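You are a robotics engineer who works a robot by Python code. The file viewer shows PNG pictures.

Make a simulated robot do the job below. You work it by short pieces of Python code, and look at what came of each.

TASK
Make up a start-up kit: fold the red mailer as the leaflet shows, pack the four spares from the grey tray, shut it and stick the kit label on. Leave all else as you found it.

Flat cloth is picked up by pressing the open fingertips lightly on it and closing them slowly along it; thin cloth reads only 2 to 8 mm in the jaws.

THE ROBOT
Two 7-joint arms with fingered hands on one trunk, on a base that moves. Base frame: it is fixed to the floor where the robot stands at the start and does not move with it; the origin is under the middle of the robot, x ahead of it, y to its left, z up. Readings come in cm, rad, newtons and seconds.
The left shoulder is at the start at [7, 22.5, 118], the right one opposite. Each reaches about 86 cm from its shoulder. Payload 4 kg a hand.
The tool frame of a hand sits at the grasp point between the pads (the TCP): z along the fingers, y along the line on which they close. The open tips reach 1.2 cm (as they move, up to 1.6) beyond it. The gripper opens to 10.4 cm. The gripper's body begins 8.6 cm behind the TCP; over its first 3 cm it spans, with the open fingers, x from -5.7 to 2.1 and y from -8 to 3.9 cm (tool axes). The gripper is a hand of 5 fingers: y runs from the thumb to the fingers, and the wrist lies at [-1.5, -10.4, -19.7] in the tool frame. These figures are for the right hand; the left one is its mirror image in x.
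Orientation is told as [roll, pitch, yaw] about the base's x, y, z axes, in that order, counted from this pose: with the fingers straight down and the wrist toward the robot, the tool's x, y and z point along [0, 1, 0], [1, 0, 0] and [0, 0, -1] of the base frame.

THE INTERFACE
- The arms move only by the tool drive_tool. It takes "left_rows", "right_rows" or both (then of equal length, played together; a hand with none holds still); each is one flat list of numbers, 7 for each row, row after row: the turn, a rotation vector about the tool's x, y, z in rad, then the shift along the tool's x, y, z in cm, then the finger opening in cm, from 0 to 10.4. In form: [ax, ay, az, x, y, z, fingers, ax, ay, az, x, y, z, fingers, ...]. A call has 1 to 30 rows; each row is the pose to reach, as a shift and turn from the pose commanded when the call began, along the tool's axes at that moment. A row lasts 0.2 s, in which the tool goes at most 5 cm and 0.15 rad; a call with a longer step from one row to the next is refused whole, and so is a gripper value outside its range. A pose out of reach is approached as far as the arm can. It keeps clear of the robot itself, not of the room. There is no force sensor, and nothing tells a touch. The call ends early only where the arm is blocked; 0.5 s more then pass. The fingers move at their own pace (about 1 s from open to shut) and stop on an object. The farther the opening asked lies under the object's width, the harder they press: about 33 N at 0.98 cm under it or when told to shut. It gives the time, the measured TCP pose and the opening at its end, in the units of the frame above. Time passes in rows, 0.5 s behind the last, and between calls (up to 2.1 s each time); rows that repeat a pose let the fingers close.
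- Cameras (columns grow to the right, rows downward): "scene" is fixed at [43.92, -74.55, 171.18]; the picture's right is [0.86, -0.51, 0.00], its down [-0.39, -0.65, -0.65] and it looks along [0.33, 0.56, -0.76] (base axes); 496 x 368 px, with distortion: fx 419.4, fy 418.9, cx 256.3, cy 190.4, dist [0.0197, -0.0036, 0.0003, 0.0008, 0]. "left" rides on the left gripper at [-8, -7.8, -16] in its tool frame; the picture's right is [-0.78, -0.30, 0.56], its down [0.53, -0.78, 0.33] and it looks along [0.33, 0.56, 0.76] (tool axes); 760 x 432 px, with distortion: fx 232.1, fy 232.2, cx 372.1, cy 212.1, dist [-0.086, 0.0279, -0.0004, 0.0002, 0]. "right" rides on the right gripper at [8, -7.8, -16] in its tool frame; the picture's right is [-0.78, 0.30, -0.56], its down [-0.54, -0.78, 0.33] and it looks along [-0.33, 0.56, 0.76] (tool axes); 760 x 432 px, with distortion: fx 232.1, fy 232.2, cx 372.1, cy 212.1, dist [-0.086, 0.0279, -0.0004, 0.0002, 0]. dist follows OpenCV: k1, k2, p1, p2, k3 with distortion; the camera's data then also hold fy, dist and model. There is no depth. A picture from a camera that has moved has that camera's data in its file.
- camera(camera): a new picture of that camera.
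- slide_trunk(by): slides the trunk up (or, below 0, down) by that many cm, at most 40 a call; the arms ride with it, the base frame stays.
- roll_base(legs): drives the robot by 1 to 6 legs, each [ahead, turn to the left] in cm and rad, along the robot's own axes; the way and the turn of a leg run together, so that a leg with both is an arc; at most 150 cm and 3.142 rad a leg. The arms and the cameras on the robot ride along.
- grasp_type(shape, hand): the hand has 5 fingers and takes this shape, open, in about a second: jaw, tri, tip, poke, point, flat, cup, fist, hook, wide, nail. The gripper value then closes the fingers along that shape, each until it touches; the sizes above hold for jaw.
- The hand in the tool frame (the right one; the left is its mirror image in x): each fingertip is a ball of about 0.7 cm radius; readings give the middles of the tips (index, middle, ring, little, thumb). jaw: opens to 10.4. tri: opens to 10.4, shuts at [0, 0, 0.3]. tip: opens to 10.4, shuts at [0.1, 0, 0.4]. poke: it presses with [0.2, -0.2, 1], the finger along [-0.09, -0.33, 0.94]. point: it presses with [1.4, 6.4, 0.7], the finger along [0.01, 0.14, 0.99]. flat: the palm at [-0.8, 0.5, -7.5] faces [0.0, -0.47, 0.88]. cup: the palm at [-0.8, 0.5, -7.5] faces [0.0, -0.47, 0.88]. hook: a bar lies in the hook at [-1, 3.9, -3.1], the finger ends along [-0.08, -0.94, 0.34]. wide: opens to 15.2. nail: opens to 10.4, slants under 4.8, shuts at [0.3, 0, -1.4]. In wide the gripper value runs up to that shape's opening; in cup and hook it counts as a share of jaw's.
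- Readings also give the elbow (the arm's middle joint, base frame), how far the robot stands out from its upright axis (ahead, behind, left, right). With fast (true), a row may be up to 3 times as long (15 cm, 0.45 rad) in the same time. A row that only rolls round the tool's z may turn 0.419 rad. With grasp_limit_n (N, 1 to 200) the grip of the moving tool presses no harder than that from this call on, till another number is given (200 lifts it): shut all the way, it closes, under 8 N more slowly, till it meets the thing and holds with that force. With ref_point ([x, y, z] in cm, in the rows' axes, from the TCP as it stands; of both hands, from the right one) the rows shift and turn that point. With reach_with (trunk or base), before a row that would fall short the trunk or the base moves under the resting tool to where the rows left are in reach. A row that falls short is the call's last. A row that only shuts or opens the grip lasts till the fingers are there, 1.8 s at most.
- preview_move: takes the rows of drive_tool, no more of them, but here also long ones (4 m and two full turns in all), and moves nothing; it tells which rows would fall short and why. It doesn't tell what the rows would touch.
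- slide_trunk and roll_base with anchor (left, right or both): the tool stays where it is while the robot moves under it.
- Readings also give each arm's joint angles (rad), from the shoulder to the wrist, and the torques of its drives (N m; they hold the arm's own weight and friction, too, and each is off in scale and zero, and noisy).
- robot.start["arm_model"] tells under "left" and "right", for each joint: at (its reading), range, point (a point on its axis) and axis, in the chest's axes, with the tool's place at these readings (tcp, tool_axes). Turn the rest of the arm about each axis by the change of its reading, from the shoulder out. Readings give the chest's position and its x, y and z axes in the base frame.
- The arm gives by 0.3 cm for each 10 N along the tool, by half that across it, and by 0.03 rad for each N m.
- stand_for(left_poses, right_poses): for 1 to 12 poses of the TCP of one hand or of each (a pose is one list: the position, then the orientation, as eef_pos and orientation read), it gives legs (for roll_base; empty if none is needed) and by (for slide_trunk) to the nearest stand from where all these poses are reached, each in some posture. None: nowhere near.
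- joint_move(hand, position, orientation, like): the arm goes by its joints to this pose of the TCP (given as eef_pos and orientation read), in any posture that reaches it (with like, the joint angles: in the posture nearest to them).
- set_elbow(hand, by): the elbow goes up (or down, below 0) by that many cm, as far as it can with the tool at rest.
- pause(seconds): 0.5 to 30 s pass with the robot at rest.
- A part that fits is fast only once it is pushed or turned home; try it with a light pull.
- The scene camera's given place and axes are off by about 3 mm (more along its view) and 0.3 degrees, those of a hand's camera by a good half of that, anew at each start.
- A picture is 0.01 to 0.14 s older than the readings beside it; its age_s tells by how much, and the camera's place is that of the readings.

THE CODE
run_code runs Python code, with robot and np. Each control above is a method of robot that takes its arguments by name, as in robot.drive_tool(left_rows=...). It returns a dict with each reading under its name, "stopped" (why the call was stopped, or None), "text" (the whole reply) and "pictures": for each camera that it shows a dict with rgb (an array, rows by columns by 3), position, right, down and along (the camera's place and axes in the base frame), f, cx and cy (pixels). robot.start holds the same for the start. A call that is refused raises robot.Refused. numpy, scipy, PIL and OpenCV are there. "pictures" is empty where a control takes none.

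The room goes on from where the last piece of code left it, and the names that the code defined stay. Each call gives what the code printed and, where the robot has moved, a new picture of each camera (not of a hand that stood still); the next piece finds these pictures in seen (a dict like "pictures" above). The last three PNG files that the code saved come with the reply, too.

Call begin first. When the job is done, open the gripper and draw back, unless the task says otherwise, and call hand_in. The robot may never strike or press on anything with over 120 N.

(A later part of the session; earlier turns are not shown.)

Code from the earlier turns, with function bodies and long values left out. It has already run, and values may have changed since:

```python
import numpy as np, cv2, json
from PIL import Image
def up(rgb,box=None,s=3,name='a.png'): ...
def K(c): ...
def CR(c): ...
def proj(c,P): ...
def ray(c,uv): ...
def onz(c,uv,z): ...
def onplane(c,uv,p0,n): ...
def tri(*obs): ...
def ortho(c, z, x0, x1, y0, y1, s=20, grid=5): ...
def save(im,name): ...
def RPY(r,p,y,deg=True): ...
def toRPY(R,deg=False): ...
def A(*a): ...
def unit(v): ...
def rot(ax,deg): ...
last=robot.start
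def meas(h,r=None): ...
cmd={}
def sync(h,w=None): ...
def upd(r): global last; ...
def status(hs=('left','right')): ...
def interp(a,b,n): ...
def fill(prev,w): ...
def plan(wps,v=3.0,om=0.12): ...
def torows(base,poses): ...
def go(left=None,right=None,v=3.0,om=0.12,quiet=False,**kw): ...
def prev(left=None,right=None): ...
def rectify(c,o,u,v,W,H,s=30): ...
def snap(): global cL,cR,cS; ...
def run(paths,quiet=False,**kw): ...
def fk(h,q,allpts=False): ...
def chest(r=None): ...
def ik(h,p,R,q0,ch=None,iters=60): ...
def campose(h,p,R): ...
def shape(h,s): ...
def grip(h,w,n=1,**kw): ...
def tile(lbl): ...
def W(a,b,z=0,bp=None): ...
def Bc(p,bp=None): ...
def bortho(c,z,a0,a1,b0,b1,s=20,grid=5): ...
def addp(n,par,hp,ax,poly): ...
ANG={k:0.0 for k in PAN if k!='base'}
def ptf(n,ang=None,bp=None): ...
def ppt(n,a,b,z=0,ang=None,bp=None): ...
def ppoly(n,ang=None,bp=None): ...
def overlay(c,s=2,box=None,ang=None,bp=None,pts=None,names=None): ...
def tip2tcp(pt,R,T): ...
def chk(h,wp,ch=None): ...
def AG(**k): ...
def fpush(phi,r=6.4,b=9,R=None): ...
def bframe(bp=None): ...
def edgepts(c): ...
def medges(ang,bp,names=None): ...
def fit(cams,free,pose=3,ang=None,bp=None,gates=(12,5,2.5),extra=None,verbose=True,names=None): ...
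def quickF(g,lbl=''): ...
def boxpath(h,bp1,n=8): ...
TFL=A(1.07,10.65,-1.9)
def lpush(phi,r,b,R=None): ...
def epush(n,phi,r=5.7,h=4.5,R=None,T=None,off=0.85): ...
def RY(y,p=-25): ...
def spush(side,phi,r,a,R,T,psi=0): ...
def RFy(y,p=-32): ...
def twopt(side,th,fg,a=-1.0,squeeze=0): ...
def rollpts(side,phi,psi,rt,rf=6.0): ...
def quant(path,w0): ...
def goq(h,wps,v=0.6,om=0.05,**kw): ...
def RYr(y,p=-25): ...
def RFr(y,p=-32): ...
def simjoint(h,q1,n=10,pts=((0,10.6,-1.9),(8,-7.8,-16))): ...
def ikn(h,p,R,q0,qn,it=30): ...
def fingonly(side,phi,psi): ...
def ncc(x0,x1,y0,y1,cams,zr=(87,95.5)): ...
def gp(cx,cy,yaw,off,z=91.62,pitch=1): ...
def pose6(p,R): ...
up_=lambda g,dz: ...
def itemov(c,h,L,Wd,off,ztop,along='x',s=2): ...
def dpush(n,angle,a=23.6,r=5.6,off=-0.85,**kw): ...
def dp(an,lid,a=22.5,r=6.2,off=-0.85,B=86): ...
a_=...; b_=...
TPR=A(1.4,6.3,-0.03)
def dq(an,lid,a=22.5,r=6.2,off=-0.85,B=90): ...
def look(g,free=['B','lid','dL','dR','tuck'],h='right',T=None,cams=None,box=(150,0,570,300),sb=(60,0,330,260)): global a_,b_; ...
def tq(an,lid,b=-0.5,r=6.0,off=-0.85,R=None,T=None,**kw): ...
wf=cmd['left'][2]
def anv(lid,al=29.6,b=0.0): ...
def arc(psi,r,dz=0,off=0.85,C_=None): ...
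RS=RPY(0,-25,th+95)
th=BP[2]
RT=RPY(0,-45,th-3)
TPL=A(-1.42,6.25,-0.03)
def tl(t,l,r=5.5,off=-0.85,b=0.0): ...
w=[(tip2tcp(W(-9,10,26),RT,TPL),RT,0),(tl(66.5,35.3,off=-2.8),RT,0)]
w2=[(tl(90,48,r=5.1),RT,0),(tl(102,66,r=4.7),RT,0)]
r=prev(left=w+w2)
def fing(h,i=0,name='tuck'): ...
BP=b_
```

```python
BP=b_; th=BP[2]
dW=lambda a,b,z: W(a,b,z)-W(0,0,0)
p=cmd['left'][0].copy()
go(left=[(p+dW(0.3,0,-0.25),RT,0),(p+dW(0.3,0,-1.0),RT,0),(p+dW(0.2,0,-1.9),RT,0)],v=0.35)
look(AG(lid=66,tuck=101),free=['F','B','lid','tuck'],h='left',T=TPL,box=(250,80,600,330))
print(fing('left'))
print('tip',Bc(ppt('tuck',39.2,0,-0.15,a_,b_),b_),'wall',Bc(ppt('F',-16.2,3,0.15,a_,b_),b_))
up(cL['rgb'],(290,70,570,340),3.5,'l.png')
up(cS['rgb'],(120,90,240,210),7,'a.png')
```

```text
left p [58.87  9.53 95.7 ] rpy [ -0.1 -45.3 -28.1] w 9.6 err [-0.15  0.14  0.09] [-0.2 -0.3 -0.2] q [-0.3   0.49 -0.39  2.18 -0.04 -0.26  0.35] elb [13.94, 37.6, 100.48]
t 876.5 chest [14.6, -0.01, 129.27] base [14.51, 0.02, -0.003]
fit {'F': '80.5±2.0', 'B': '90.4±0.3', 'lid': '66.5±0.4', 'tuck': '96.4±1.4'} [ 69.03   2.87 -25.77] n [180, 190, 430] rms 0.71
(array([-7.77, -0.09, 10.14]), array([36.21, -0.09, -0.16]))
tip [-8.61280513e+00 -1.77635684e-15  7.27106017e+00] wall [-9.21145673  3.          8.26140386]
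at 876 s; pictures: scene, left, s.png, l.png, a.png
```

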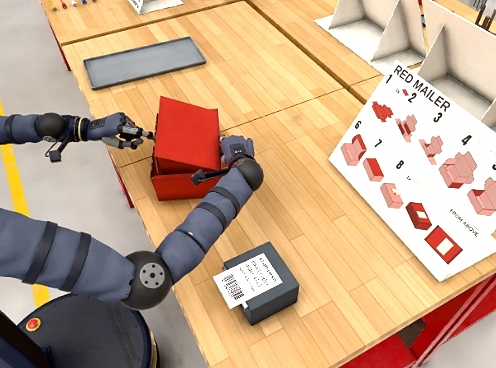

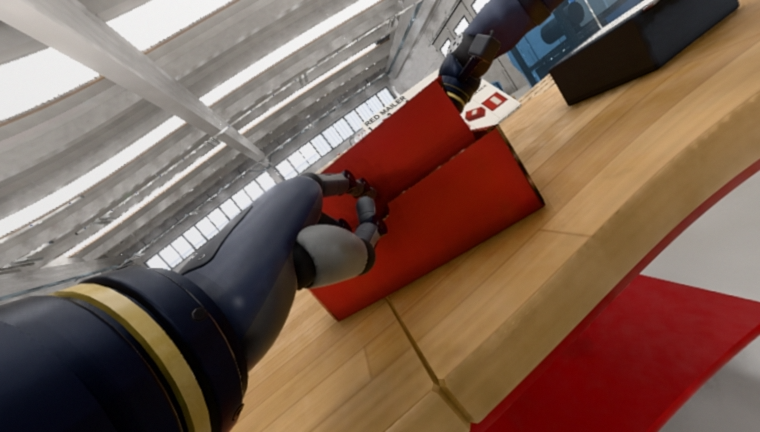

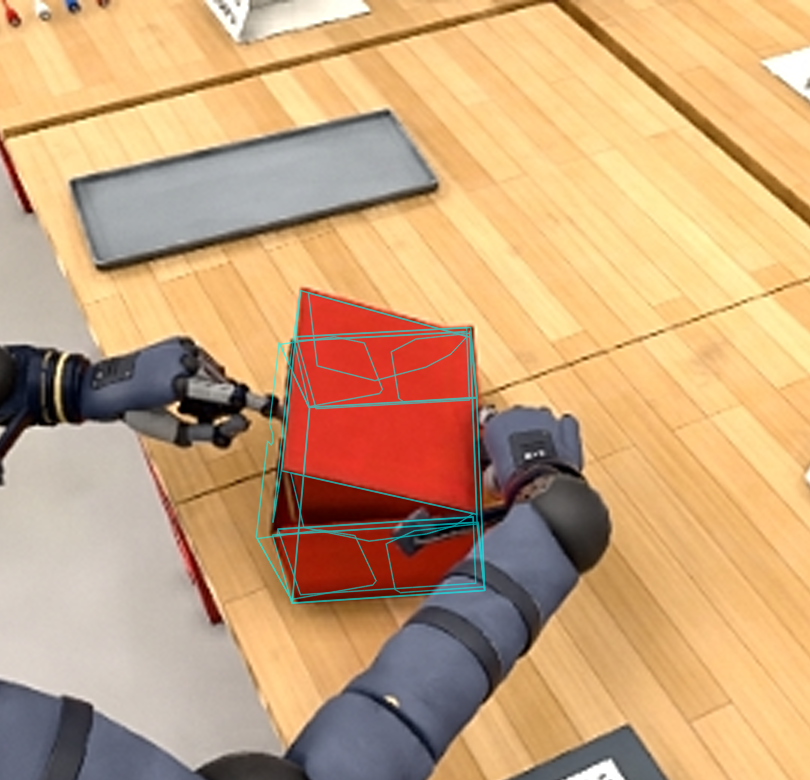

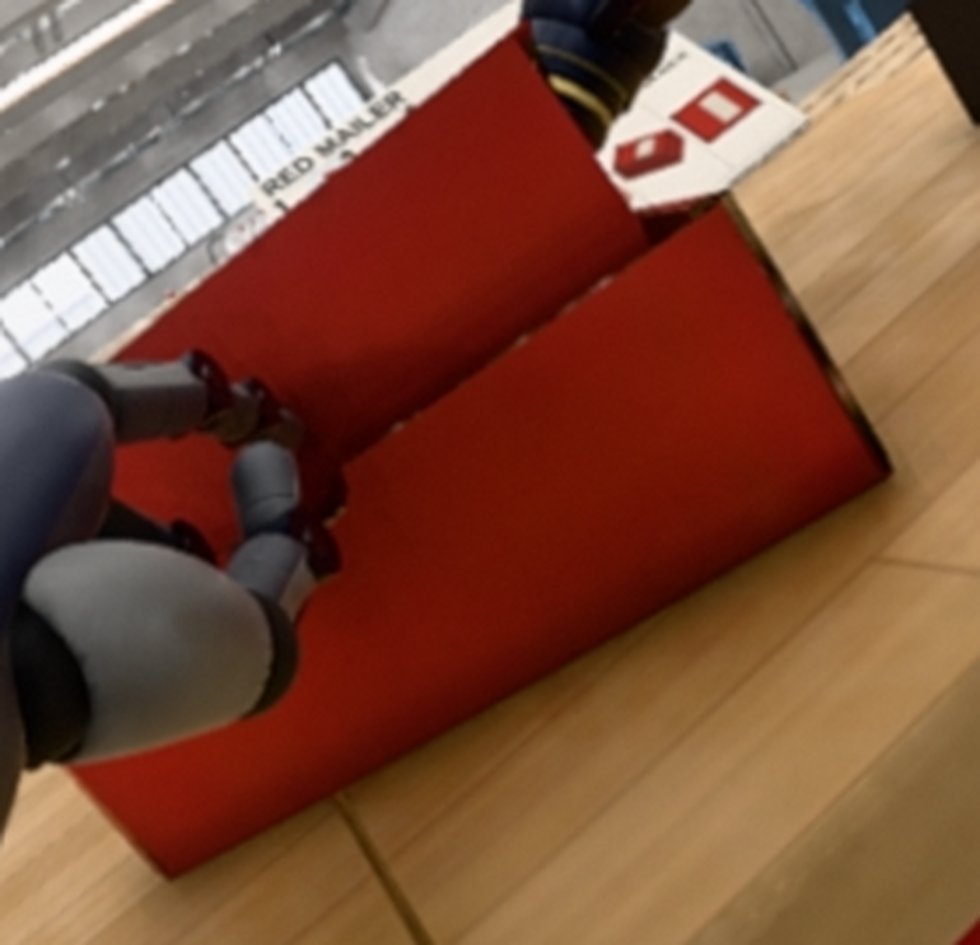

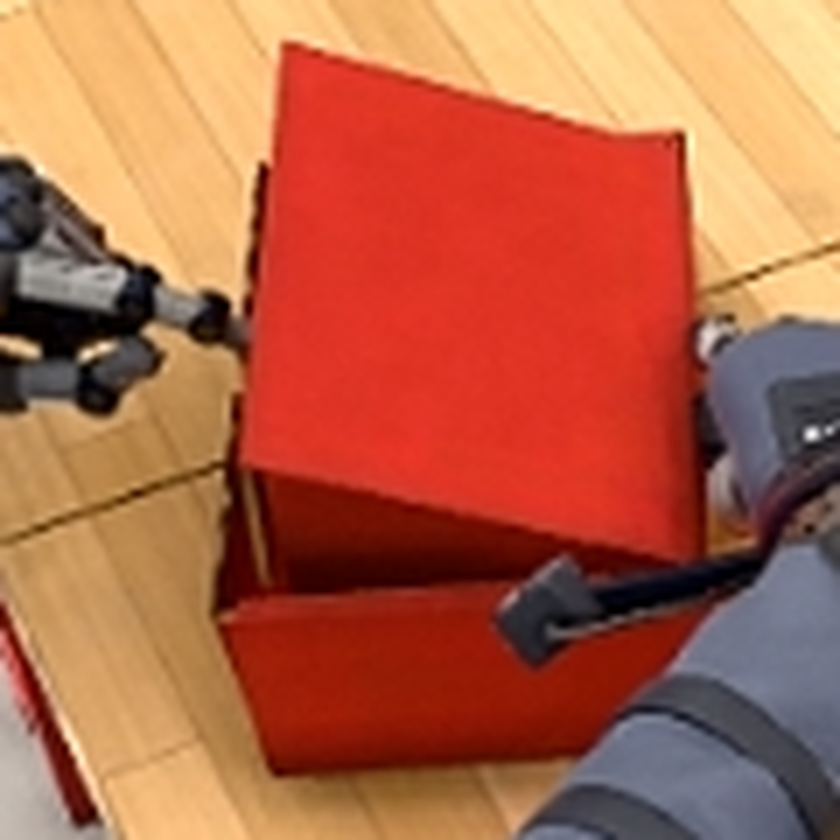

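```python
p=cmd['left'][0].copy()
go(left=[(p+dW(-0.2,0,-0.7),RT,0),(p+dW(-0.5,0,-1.35),RT,0)],v=0.35,quiet=True)
go(left=[(p+dW(-1.3,0,-1.35),RT,0),(p+dW(-2.5,0,-1.0),RT,0)],v=0.3,quiet=True)
go(left=[(p+dW(-4,0,5),RT,0)],v=1.5,quiet=True)
ANG.update(F=86.5)
look(AG(lid=71,tuck=96),free=['F','B','lid','tuck'],h='left',T=TPL,box=(250,80,600,360))
up(cS['rgb'],(120,90,240,210),7,'a.png')
```

```text
fit {'F': '71.6±1.4', 'B': '90.6±0.3', 'lid': '48.8±0.5', 'tuck': '80.9±1.2'} [ 69.     2.89 -25.59] n [213, 191, 417] rms 0.77
at 882 s; pictures: scene, left, l.png, s.png, a.png
```

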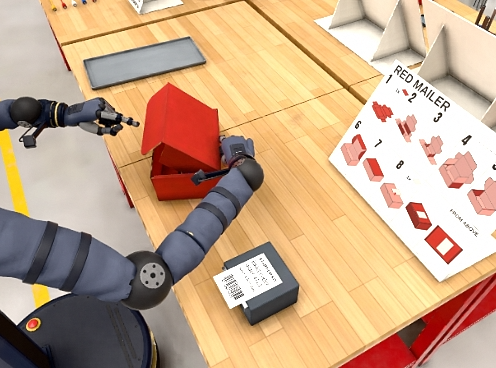

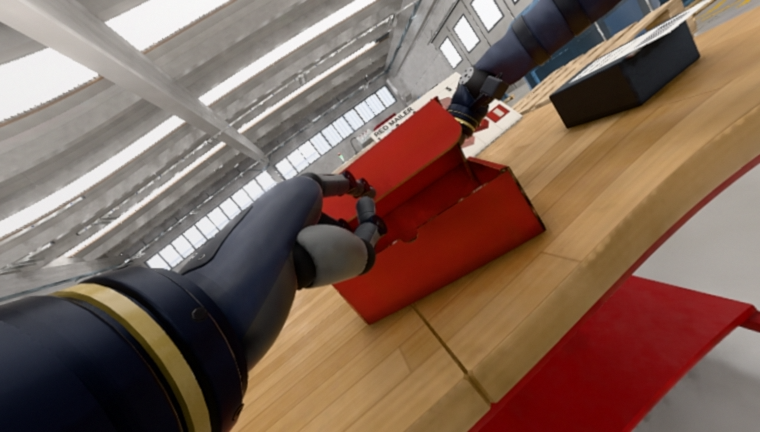

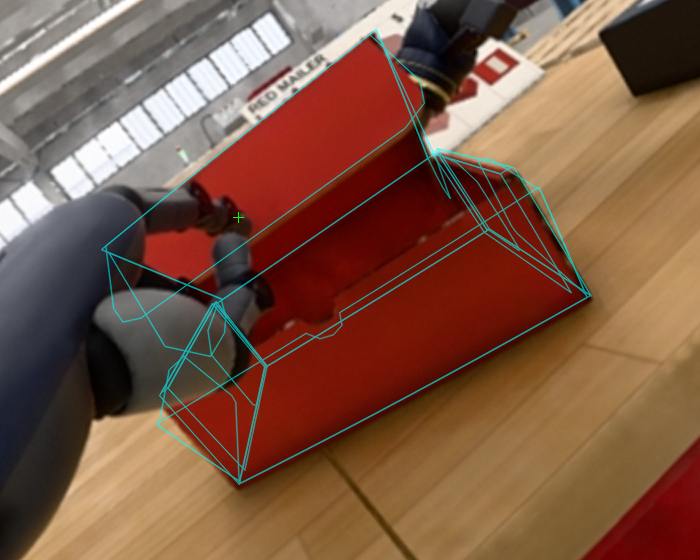

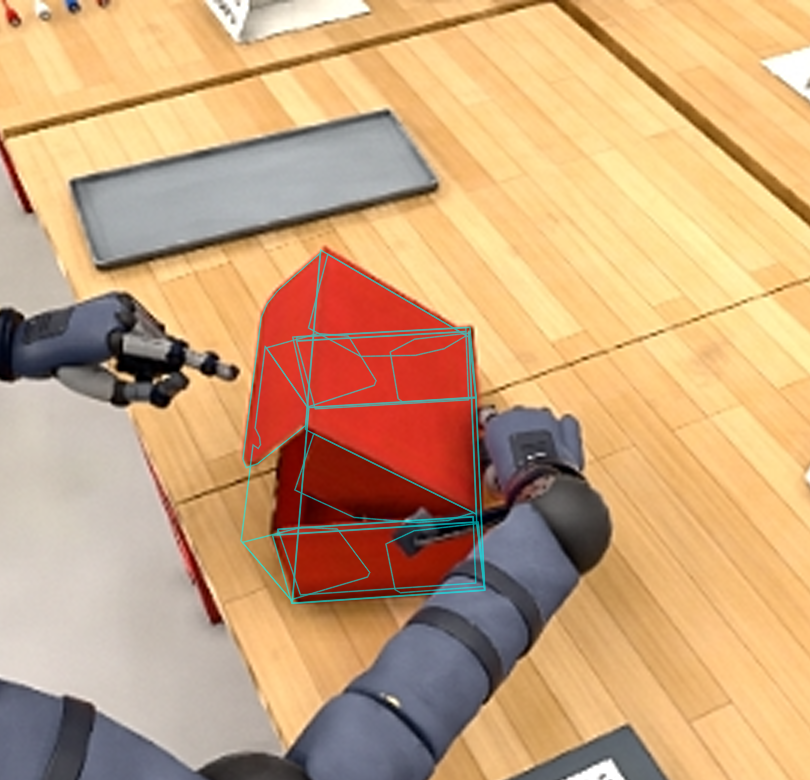

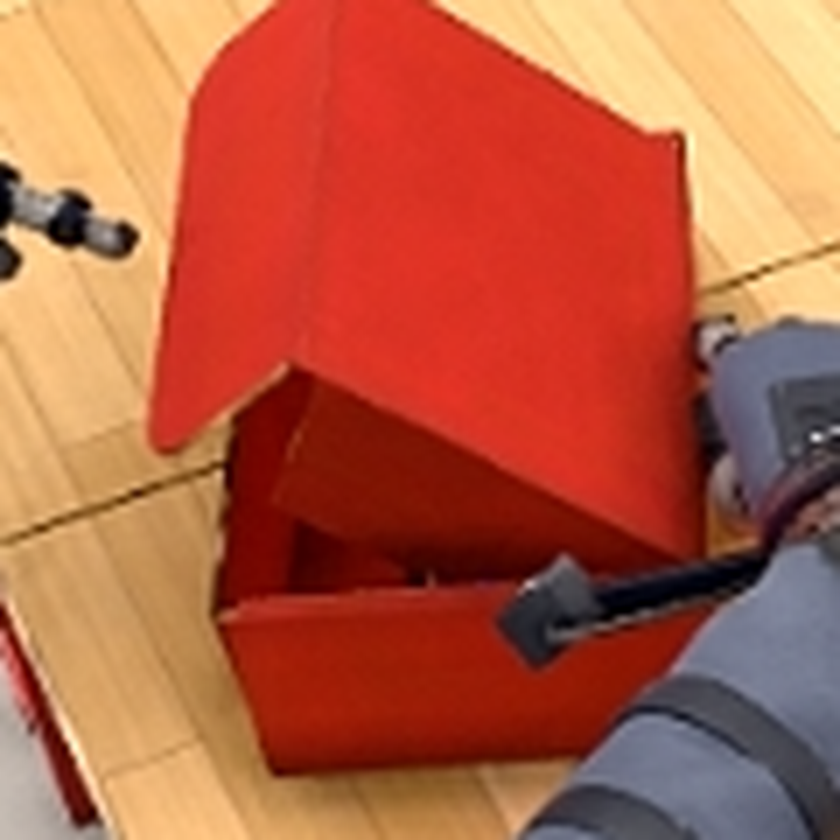

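```python
BP=[69.0,2.89,-25.5]; th=BP[2]; ANG.update(F=86.5,B=90.5,lid=48.8,tuck=81)
RJ=RPY(0,-38,th)
go(left=[(W(-15,0,19),RJ,0)],v=2,quiet=True)
shape('left','jaw'); cmd['left'][2]=10.4
grip('left',5.2,3,grasp_limit_n=40)
ft=np.array(last['left_fingertips']); print(ft,last['left_width'])
TT=ft[4].copy()
def tt(t,l,r=5.0,off=-0.85): return tq(t,l,b=0,r=r,off=off,R=RJ,T=TT)
w=[(tt(81,48.8,r=5.1,off=-2.6),RJ,5.2)]
w2=[(tip2tcp(W(-8.05,0,12),RJ,TT),RJ,5.2),(tip2tcp(W(-10,0,4.8),RJ,TT),RJ,5.2)]
chk('left',w+w2)
r=prev(left=w+w2); assert 'every row' in r['text']
go(left=w,v=1.5)
look(AG(),free=['B','lid','tuck'],h='left',T=TT,box=(200,50,650,350))
print([fing('left',i,'lid') for i in range(4)],fing('left',4))
```

```text
NOTE ['left hand out of reach, approached as far as the arm can: row 3 (row 3: joint 4 at its end (1 is at the shoulder); short by 1.6 cm and 0.017 rad)']
STOPPED None chunk from 0 of 5
left p [ 55.46  10.53 104.15] rpy [ -0.5 -42.1 -26.6] w 0.02 err [-0.    1.18 -4.85] [-2.2 -3.5 -1.5] q [-0.32  0.56 -0.34  2.51  0.02 -0.62  0.37] elb [14.31, 39.5, 101.78]
t 882.5 chest [14.74, 0.07, 129.19] base [14.51, 0.02, -0.003]
Traceback (most recent call last):
  File "code125", line 3, in <module>
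    go(left=[(W(-15,0,19),RJ,0)],v=2,quiet=True)
    ~~^^^^^^^^^^^^^^^^^^^^^^^^^^^^^^^^^^^^^^^^^^
  File "code4", line 66, in go
    return run(plan(wps,v,om),quiet,**kw)
  File "code8", line 15, in run
    raise RuntimeError('stopped')
RuntimeError: stopped
at 883 s; pictures: scene, left
```

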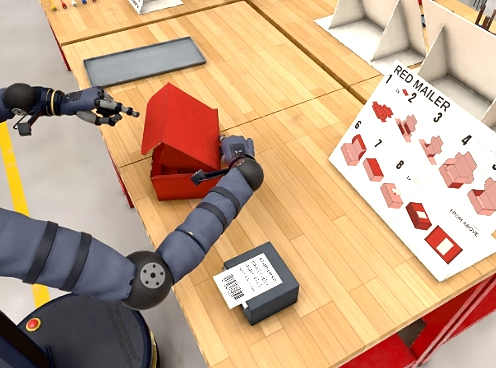

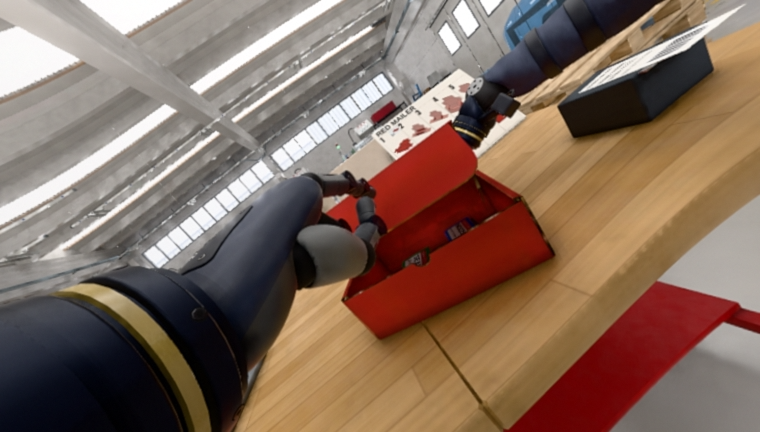

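```python
shape('left','jaw'); cmd['left'][2]=10.4
grip('left',5.2,3,grasp_limit_n=40)
ft=np.array(last['left_fingertips']); print(ft,last['left_width'])
TT=ft[4].copy()
def tt(t,l,r=5.0,off=-0.85): return tq(t,l,b=0,r=r,off=off,R=RJ,T=TT)
w=[(tt(81,48.8,r=5.1,off=-2.6),RJ,5.2)]
w2=[(tip2tcp(W(-8.05,0,12),RJ,TT),RJ,5.2),(tip2tcp(W(-10,0,4.8),RJ,TT),RJ,5.2)]
chk('left',w+w2)
r=prev(left=w+w2); assert 'every row' in r['text']
go(left=w,v=1.5)
look(AG(),free=['B','lid','tuck'],h='left',T=TT,box=(200,50,650,350))
print([fing('left',i,'lid') for i in range(4)],fing('left',4))
```

```text
[[-0.6   3.31  0.41]
 [ 1.02  3.29  0.39]
 [ 2.72  3.28  0.04]
 [ 4.3   3.6  -1.14]
 [-0.02 -3.4   0.4 ]] 5.09
left [ 0.18  0.38 -0.5   2.42  0.1  -1.08  0.36] 0.0 0.0 elb [28.9 33.9 99. ] wr [ 45.   16.  118.7]
left [ 0.09  0.38 -0.52  2.3   0.03 -0.89  0.36] 0.01 0.0 elb [26.2 33.8 98.5] wr [ 46.2  15.5 113.5]
left [-0.09  0.4  -0.51  2.19 -0.07 -0.62  0.38] 0.02 0.0 elb [20.6 34.6 98.4] wr [ 44.4  16.3 106.3]
every row is in reach
left fingertips at the last pose, as now bent (base frame): [[64.5, 4.4, 98.8], [65.2, 5.9, 98.8], [65.7, 7.5, 99.1], [65.9, 9.1, 100.2], [59.9, 7.3, 94.7]]
left p [ 62.64   5.9  109.35] rpy [  0.5 -37.9 -25.6] w 5.13 err [-0.09 -0.   -0.2 ] [ 0.4 -0.1  0.2] q [ 0.17  0.36 -0.49  2.42  0.1  -1.08  0.34] elb [28.72, 33.35, 98.5]
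t 887.2 chest [14.71, 0.11, 129.2] base [14.51, 0.02, -0.003]
fit {'B': '90.9±0.3', 'lid': '47.6±0.4', 'tuck': '78.8±2.3'} [ 68.91   2.97 -25.21] n [225, 427, 295] rms 0.93
[(array([-4.06, -0.63, 21.06]), array([33.55, -0.63, -1.63])), (array([-4.09,  0.99, 21.07]), array([33.58,  0.99, -1.62])), (array([-4.31,  2.69, 21.35]), array([33.93,  2.69, -1.69])), (array([-4.78,  4.26, 22.49]), array([35.04,  4.26, -2.23]))] (array([-9.360e+00, -1.000e-02,  1.694e+01]), array([ 3.717e+01, -1.000e-02, -2.080e+00]))
at 887 s; pictures: scene, left, l.png, s.png
```

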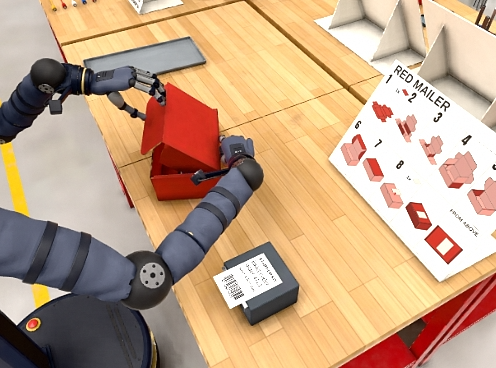

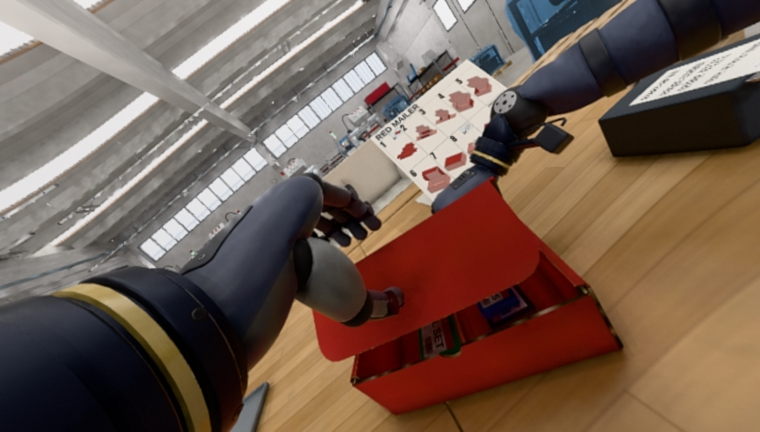

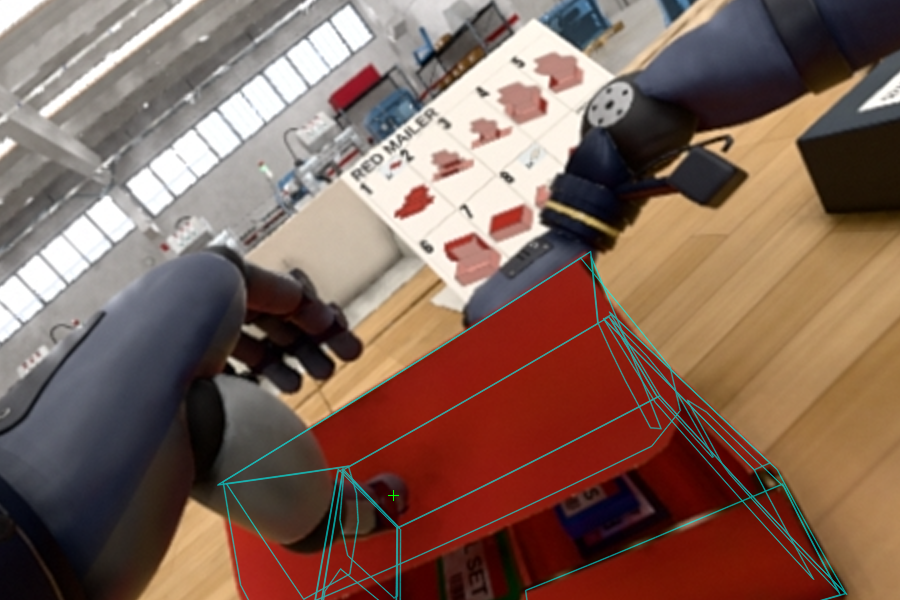

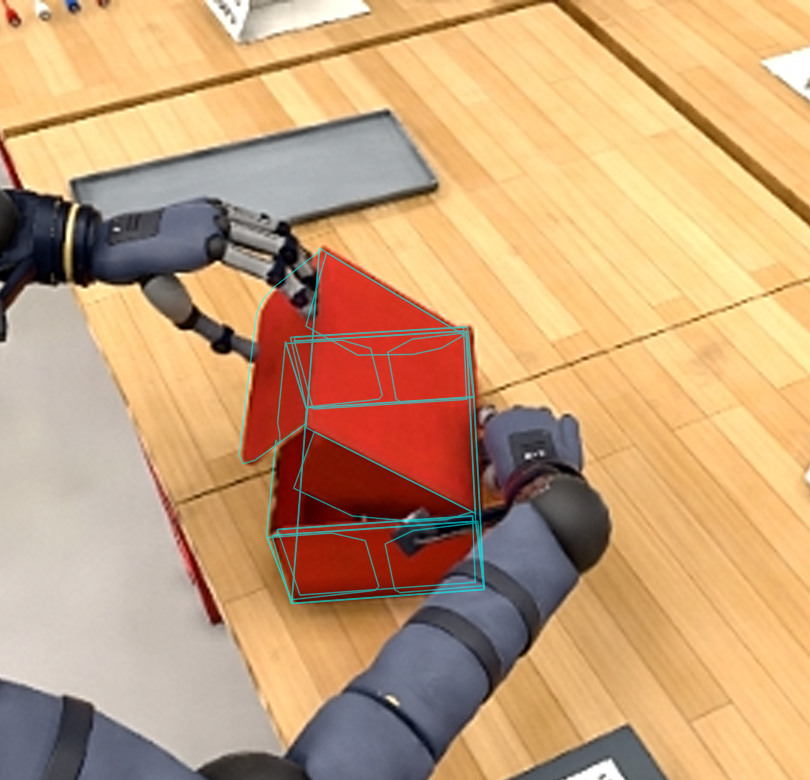

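```python
go(left=[(tt(79,48.3,r=5.1),RJ,5.2)],v=0.6,quiet=True)
pts=[(-8.15,14.5),(-7.9,13.2),(-7.65,12.0),(-7.6,11.0),(-7.75,10.0),(-8.2,9.5),(-9.0,9.4),(-9.9,9.3)]
go(left=[(tip2tcp(W(a,0,z),RJ,TT),RJ,5.2) for a,z in pts],v=0.55)
look(AG(lid=70,tuck=95),free=['B','lid','tuck'],h='left',T=TT,box=(200,50,650,400))
print([fing('left',i,'lid') for i in range(4)],fing('left',4))
up(cS['rgb'],(120,90,240,210),7,'a.png')
```

```text
left p [ 62.33   6.05 101.57] rpy [  0.3 -38.  -25.7] w 5.29 err [ 0.06 -0.07 -0.14] [ 0.2 -0.1 -0. ] q [-0.02  0.4  -0.5   2.29 -0.01 -0.77  0.35] elb [22.89, 34.53, 98.52]
t 892.2 chest [14.72, 0.08, 129.22] base [14.51, 0.02, -0.003]
fit {'B': '88.9±0.4', 'lid': '71.6±0.4', 'tuck': '92.6±1.6'} [ 68.66   3.05 -24.49] n [157, 277, 308] rms 0.69
[(array([-4.07, -0.65, 13.35]), array([29.4 , -0.65, -0.64])), (array([-4.02,  1.19, 13.34]), array([29.35,  1.19, -0.65])), (array([-4.34,  2.77, 13.57]), array([29.73,  2.77, -0.75])), (array([-4.79,  4.36, 14.7 ]), array([30.53,  4.36, -1.67]))] (array([-9.43,  0.14,  9.16]), array([36.73,  0.14, -1.59]))
at 892 s; pictures: scene, left, l.png, s.png, a.png
```

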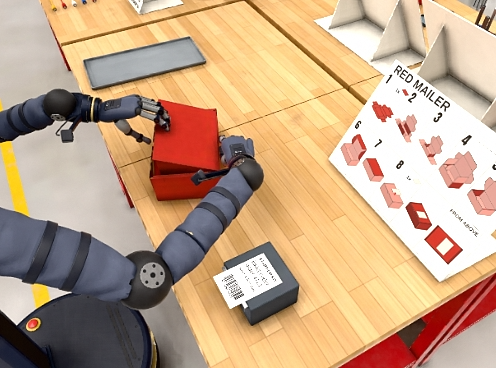

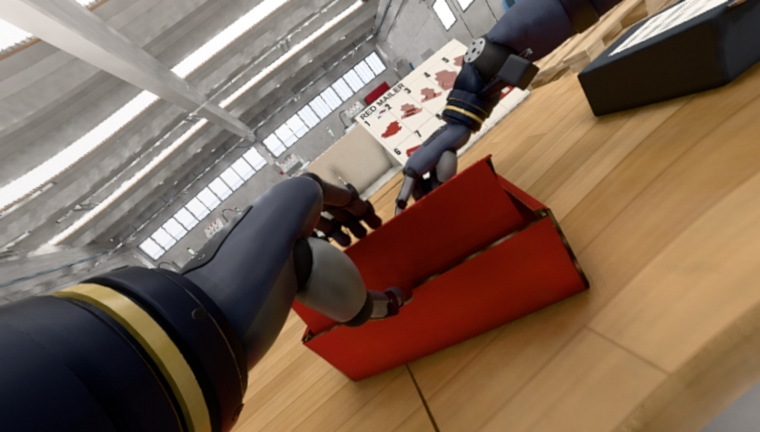

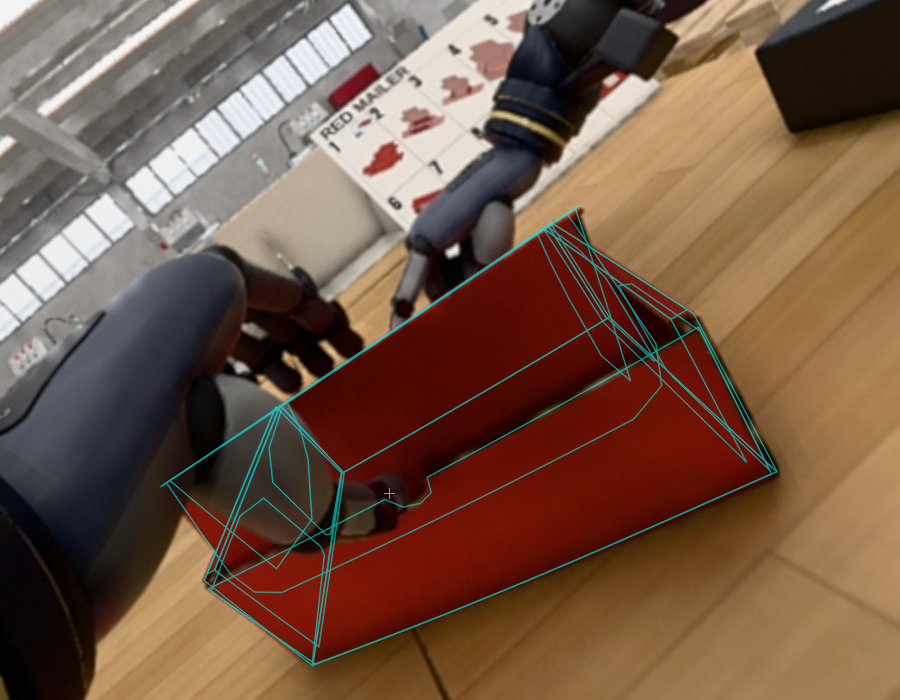

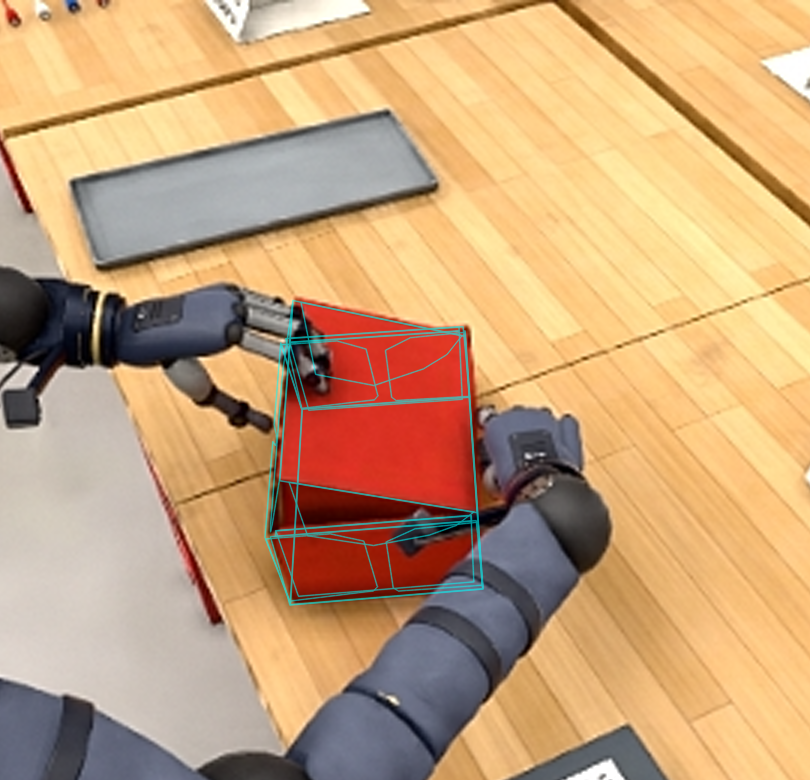

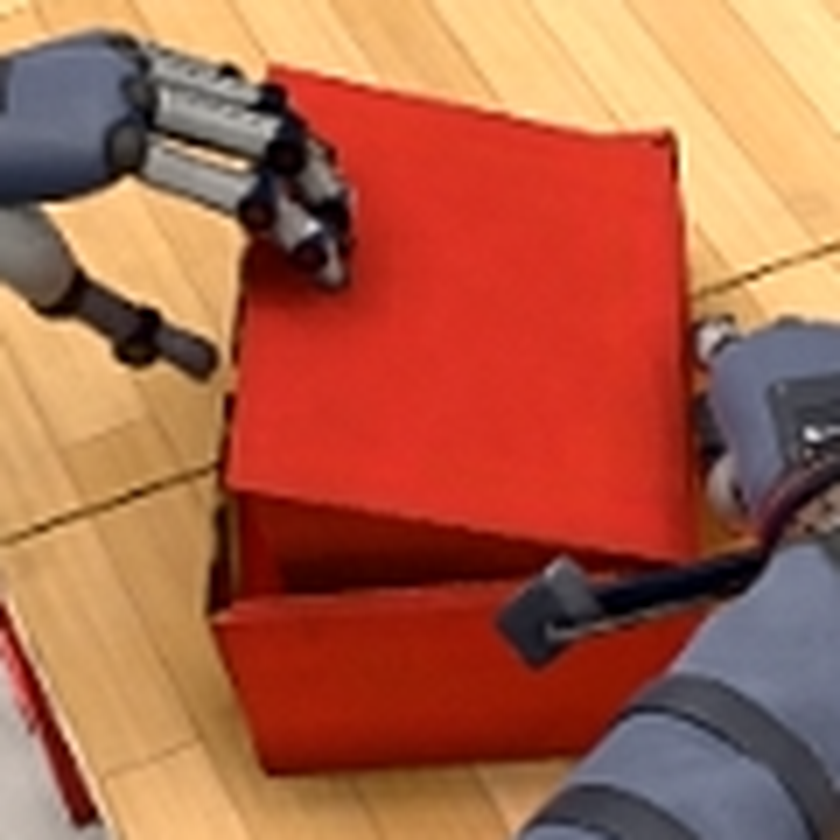

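```python
BP=b_; p=cmd['left'][0].copy()
go(left=[(p+dW(-0.5,0,-0.6),RJ,5.2),(p+dW(-0.9,0,-2.0),RJ,5.2),(p+dW(-1.0,0,-3.8),RJ,5.2)],v=0.5)
look(AG(lid=87,tuck=89),free=['B','lid'],h='left',T=TT,box=(200,50,650,400))
print([fing('left',i,'lid') for i in range(4)],fing('left',4),last['left_joint torques'])
up(cS['rgb'],(120,90,240,210),7,'a.png')
```

```text
left p [61.48  6.43 97.74] rpy [  0.3 -38.1 -25.7] w 5.19 err [ 0.12 -0.11 -0.17] [ 0.2 -0.2 -0. ] q [-0.12  0.4  -0.5   2.22 -0.06 -0.63  0.36] elb [19.76, 34.58, 98.42]
t 894.4 chest [14.68, 0.09, 129.22] base [14.51, 0.02, -0.003]
fit {'B': '91.0±0.3', 'lid': '86.9±0.3'} [ 68.7    3.05 -24.63] n [133, 227, 409] rms 0.78
[(array([-5.24, -0.62,  9.52]), array([29.33, -0.62, -0.69])), (array([-5.08,  1.15,  9.51]), array([29.18,  1.15, -0.69])), (array([-5.32,  2.73,  9.74]), array([29.43,  2.73, -0.91])), (array([-5.78,  4.32, 10.88]), array([29.92,  4.32, -2.02]))] (array([-10.4 ,   0.09,   5.33]), array([35.44,  0.09, -2.57])) [4.27, 1.52, 1.96, 5.82, -0.28, 1.15, 0.02]
at 894 s; pictures: scene, left, l.png, s.png, a.png
```

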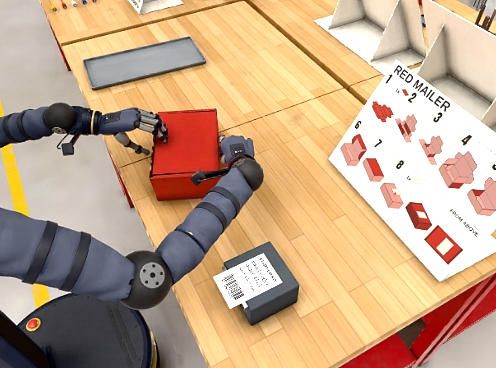

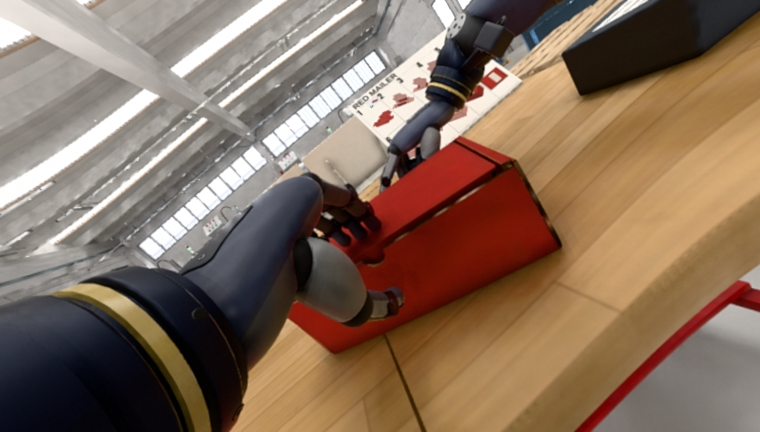

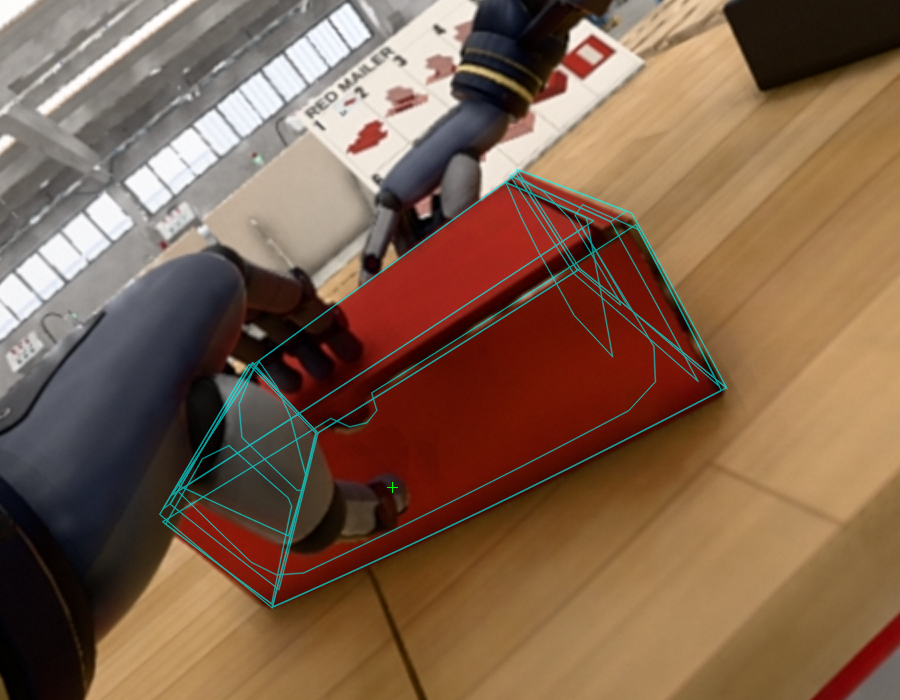

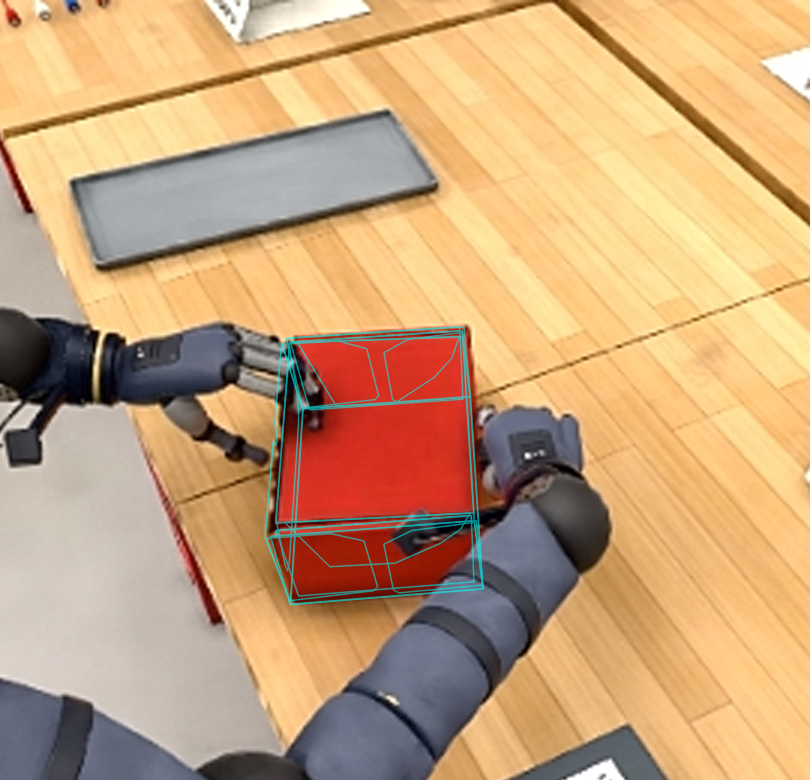

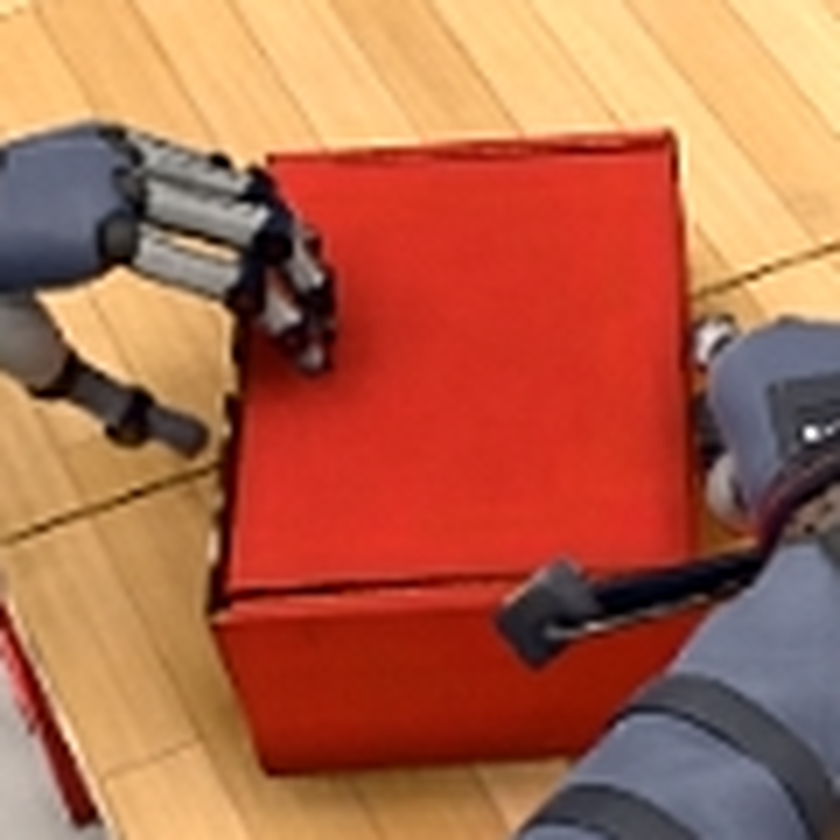

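```python
BP=b_; p=cmd['left'][0].copy()
go(left=[(p+dW(0,0,-0.6),RJ,5.2)],v=0.3,quiet=True)
print(fing('left',0,'lid'),last['left_joint torques'],last['left_width'])
go(left=[(p+dW(0,0,-1.2),RJ,5.2)],v=0.3,quiet=True)
look(AG(lid=90,tuck=89),free=['B','lid'],h='left',T=TT,box=(200,50,650,400))
print(fing('left',0,'lid'),last['left_joint torques'],last['left_width']); status(['left'])
up(cL['rgb'],(290,100,600,370),3.2,'b.png')
upd(robot.pause(seconds=30))
go(left=[(p+dW(0,0,1.0),RJ,5.2)],v=0.15,quiet=True)
upd(robot.pause(seconds=2))
look(AG(lid=88,tuck=89),free=['B','lid'],h='left',T=TT,box=(200,50,650,400))
print(fing('left',0,'lid'))
import os
up(cL['rgb'],(290,100,600,370),3.2,'l.png')
up(cS['rgb'],(120,90,240,210),7,'a.png')
Image.open('b.png').save('b2.png')
```

```text
(array([-5.31, -0.59,  8.97]), array([29.39, -0.59, -0.14])) [3.28, 1.64, 1.96, 5.72, -0.29, 1.19, -0.02] 5.23
fit {'B': '91.0±0.3', 'lid': '89.9±0.4'} [ 68.75   3.01 -24.82] n [134, 216, 253] rms 0.76
(array([-5.4 , -0.62,  8.77]), array([29.45, -0.62, -0.63])) [1.0, 1.73, 1.3, 3.4, -0.1, 0.21, 0.01] 5.29
left p [61.31  6.52 96.99] rpy [  0.5 -38.7 -25.7] w 5.29 err [-0.05 -0.02  0.28] [ 0.  -0.8  0.2] q [-0.14  0.4  -0.49  2.2  -0.08 -0.59  0.36] elb [19.12, 34.39, 98.39]
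t 896.1 chest [14.52, 0.04, 129.29] base [14.51, 0.02, -0.003]
fit {'B': '91.1±0.3', 'lid': '87.4±0.5'} [ 68.72   2.95 -24.71] n [156, 229, 341] rms 0.84
(array([-5.24, -0.56, 10.52]), array([29.34, -0.56, -1.82]))
at 931 s; pictures: scene, left, l.png, a.png, b2.png
```

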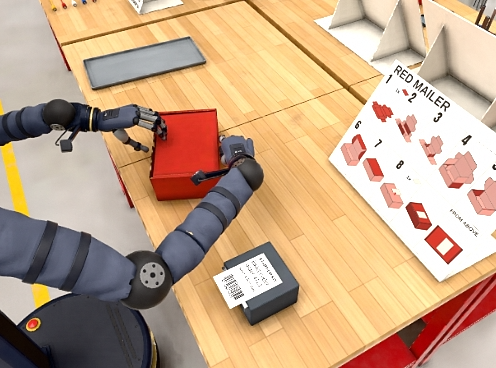

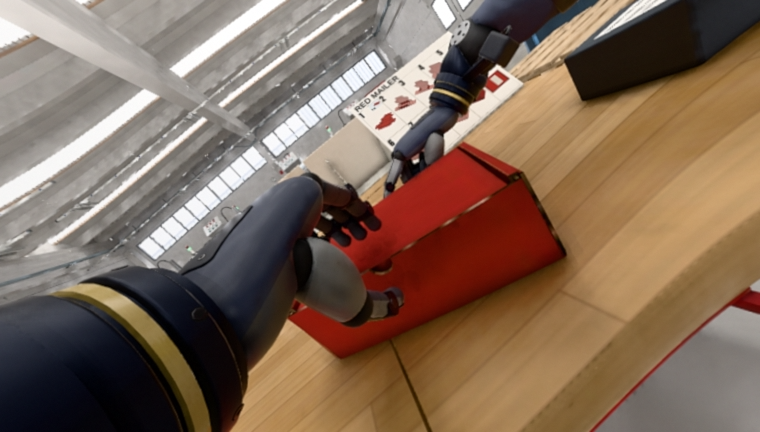

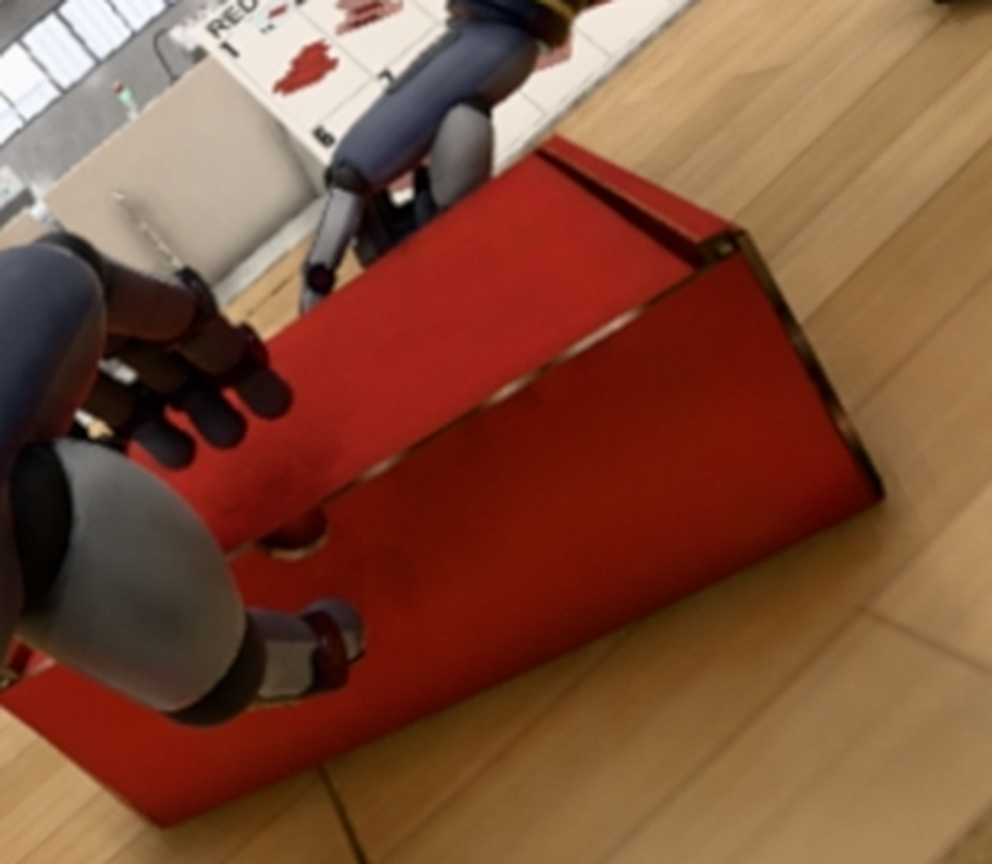

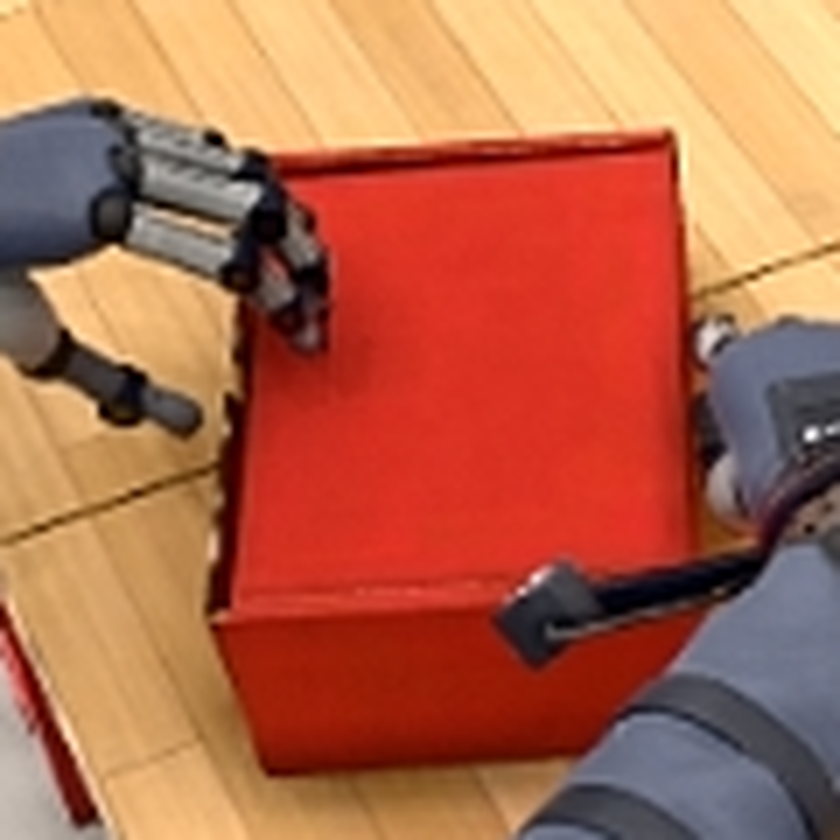

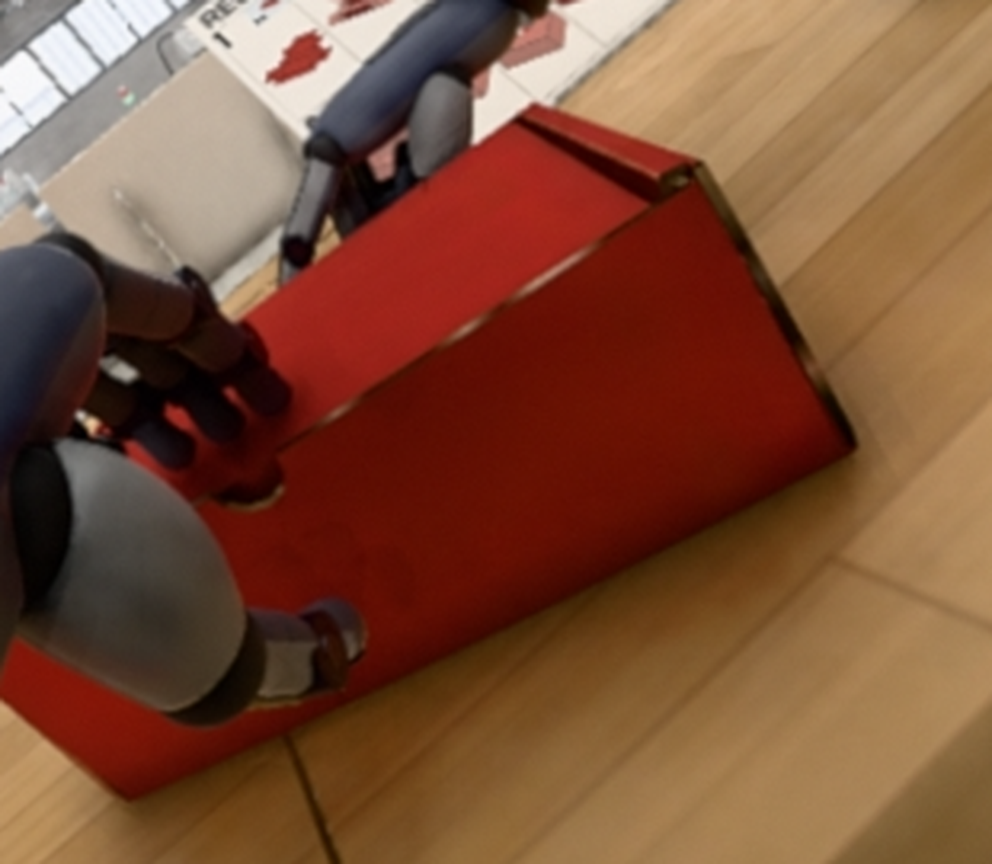

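```python
BP=[68.72,3.0,-24.7]; th=BP[2]; ANG.update(B=91,lid=89.5,tuck=89,F=86.5)
go(left=[(tip2tcp(W(-9.6,0,6.2),RJ,TT),RJ,5.2),(tip2tcp(W(-8.2,0,6.2),RJ,TT),RJ,5.2)],v=0.3)
print(last['left_fingertips'],last['left_width'])
upd(robot.pause(seconds=8))
go(left=[(tip2tcp(W(-10.5,0,6.4),RJ,TT),RJ,5.2)],v=0.25,quiet=True)
go(left=[(tip2tcp(W(-11,2,14),RJ,TT),RJ,5.2)],right=[(tip2tcp(W(12,1,6.5),RS,TPR),RS,0)],v=1.0,quiet=True)
go(right=[(tip2tcp(W(12,-10,16),RS,TPR),RS,0)],v=2,quiet=True)
upd(robot.pause(seconds=10))
look(AG(),free=['F','B','lid'],h='left',T=TT,box=(200,50,650,420))
up(cR['rgb'],(100,50,450,400),2.8,'l.png')
up(cS['rgb'],(120,90,240,210),7,'a.png')
```

```text
left p [63.43  5.42 98.55] rpy [  0.3 -37.8 -25.7] w 5.36 err [-0.04  0.02 -0.06] [ 0.3  0.1 -0. ] q [-0.03  0.37 -0.52  2.18 -0.04 -0.68  0.35] elb [22.21, 33.31, 97.87]
t 933.6 chest [14.67, 0.02, 129.25] base [14.51, 0.02, -0.003]
[[-0.64, 3.33, 0.38], [1.12, 3.32, 0.4], [2.72, 3.28, 0.04], [4.3, 3.6, -1.14], [-0.03, -3.58, 0.23]] 5.36
fit {'F': '84.6±1.2', 'B': '92.2±0.5', 'lid': '88.0±0.5'} [ 68.88   2.8  -25.63] n [203, 427, 525] rms 0.76
at 958 s; pictures: scene, right, left, s.png, l.png, a.png
```

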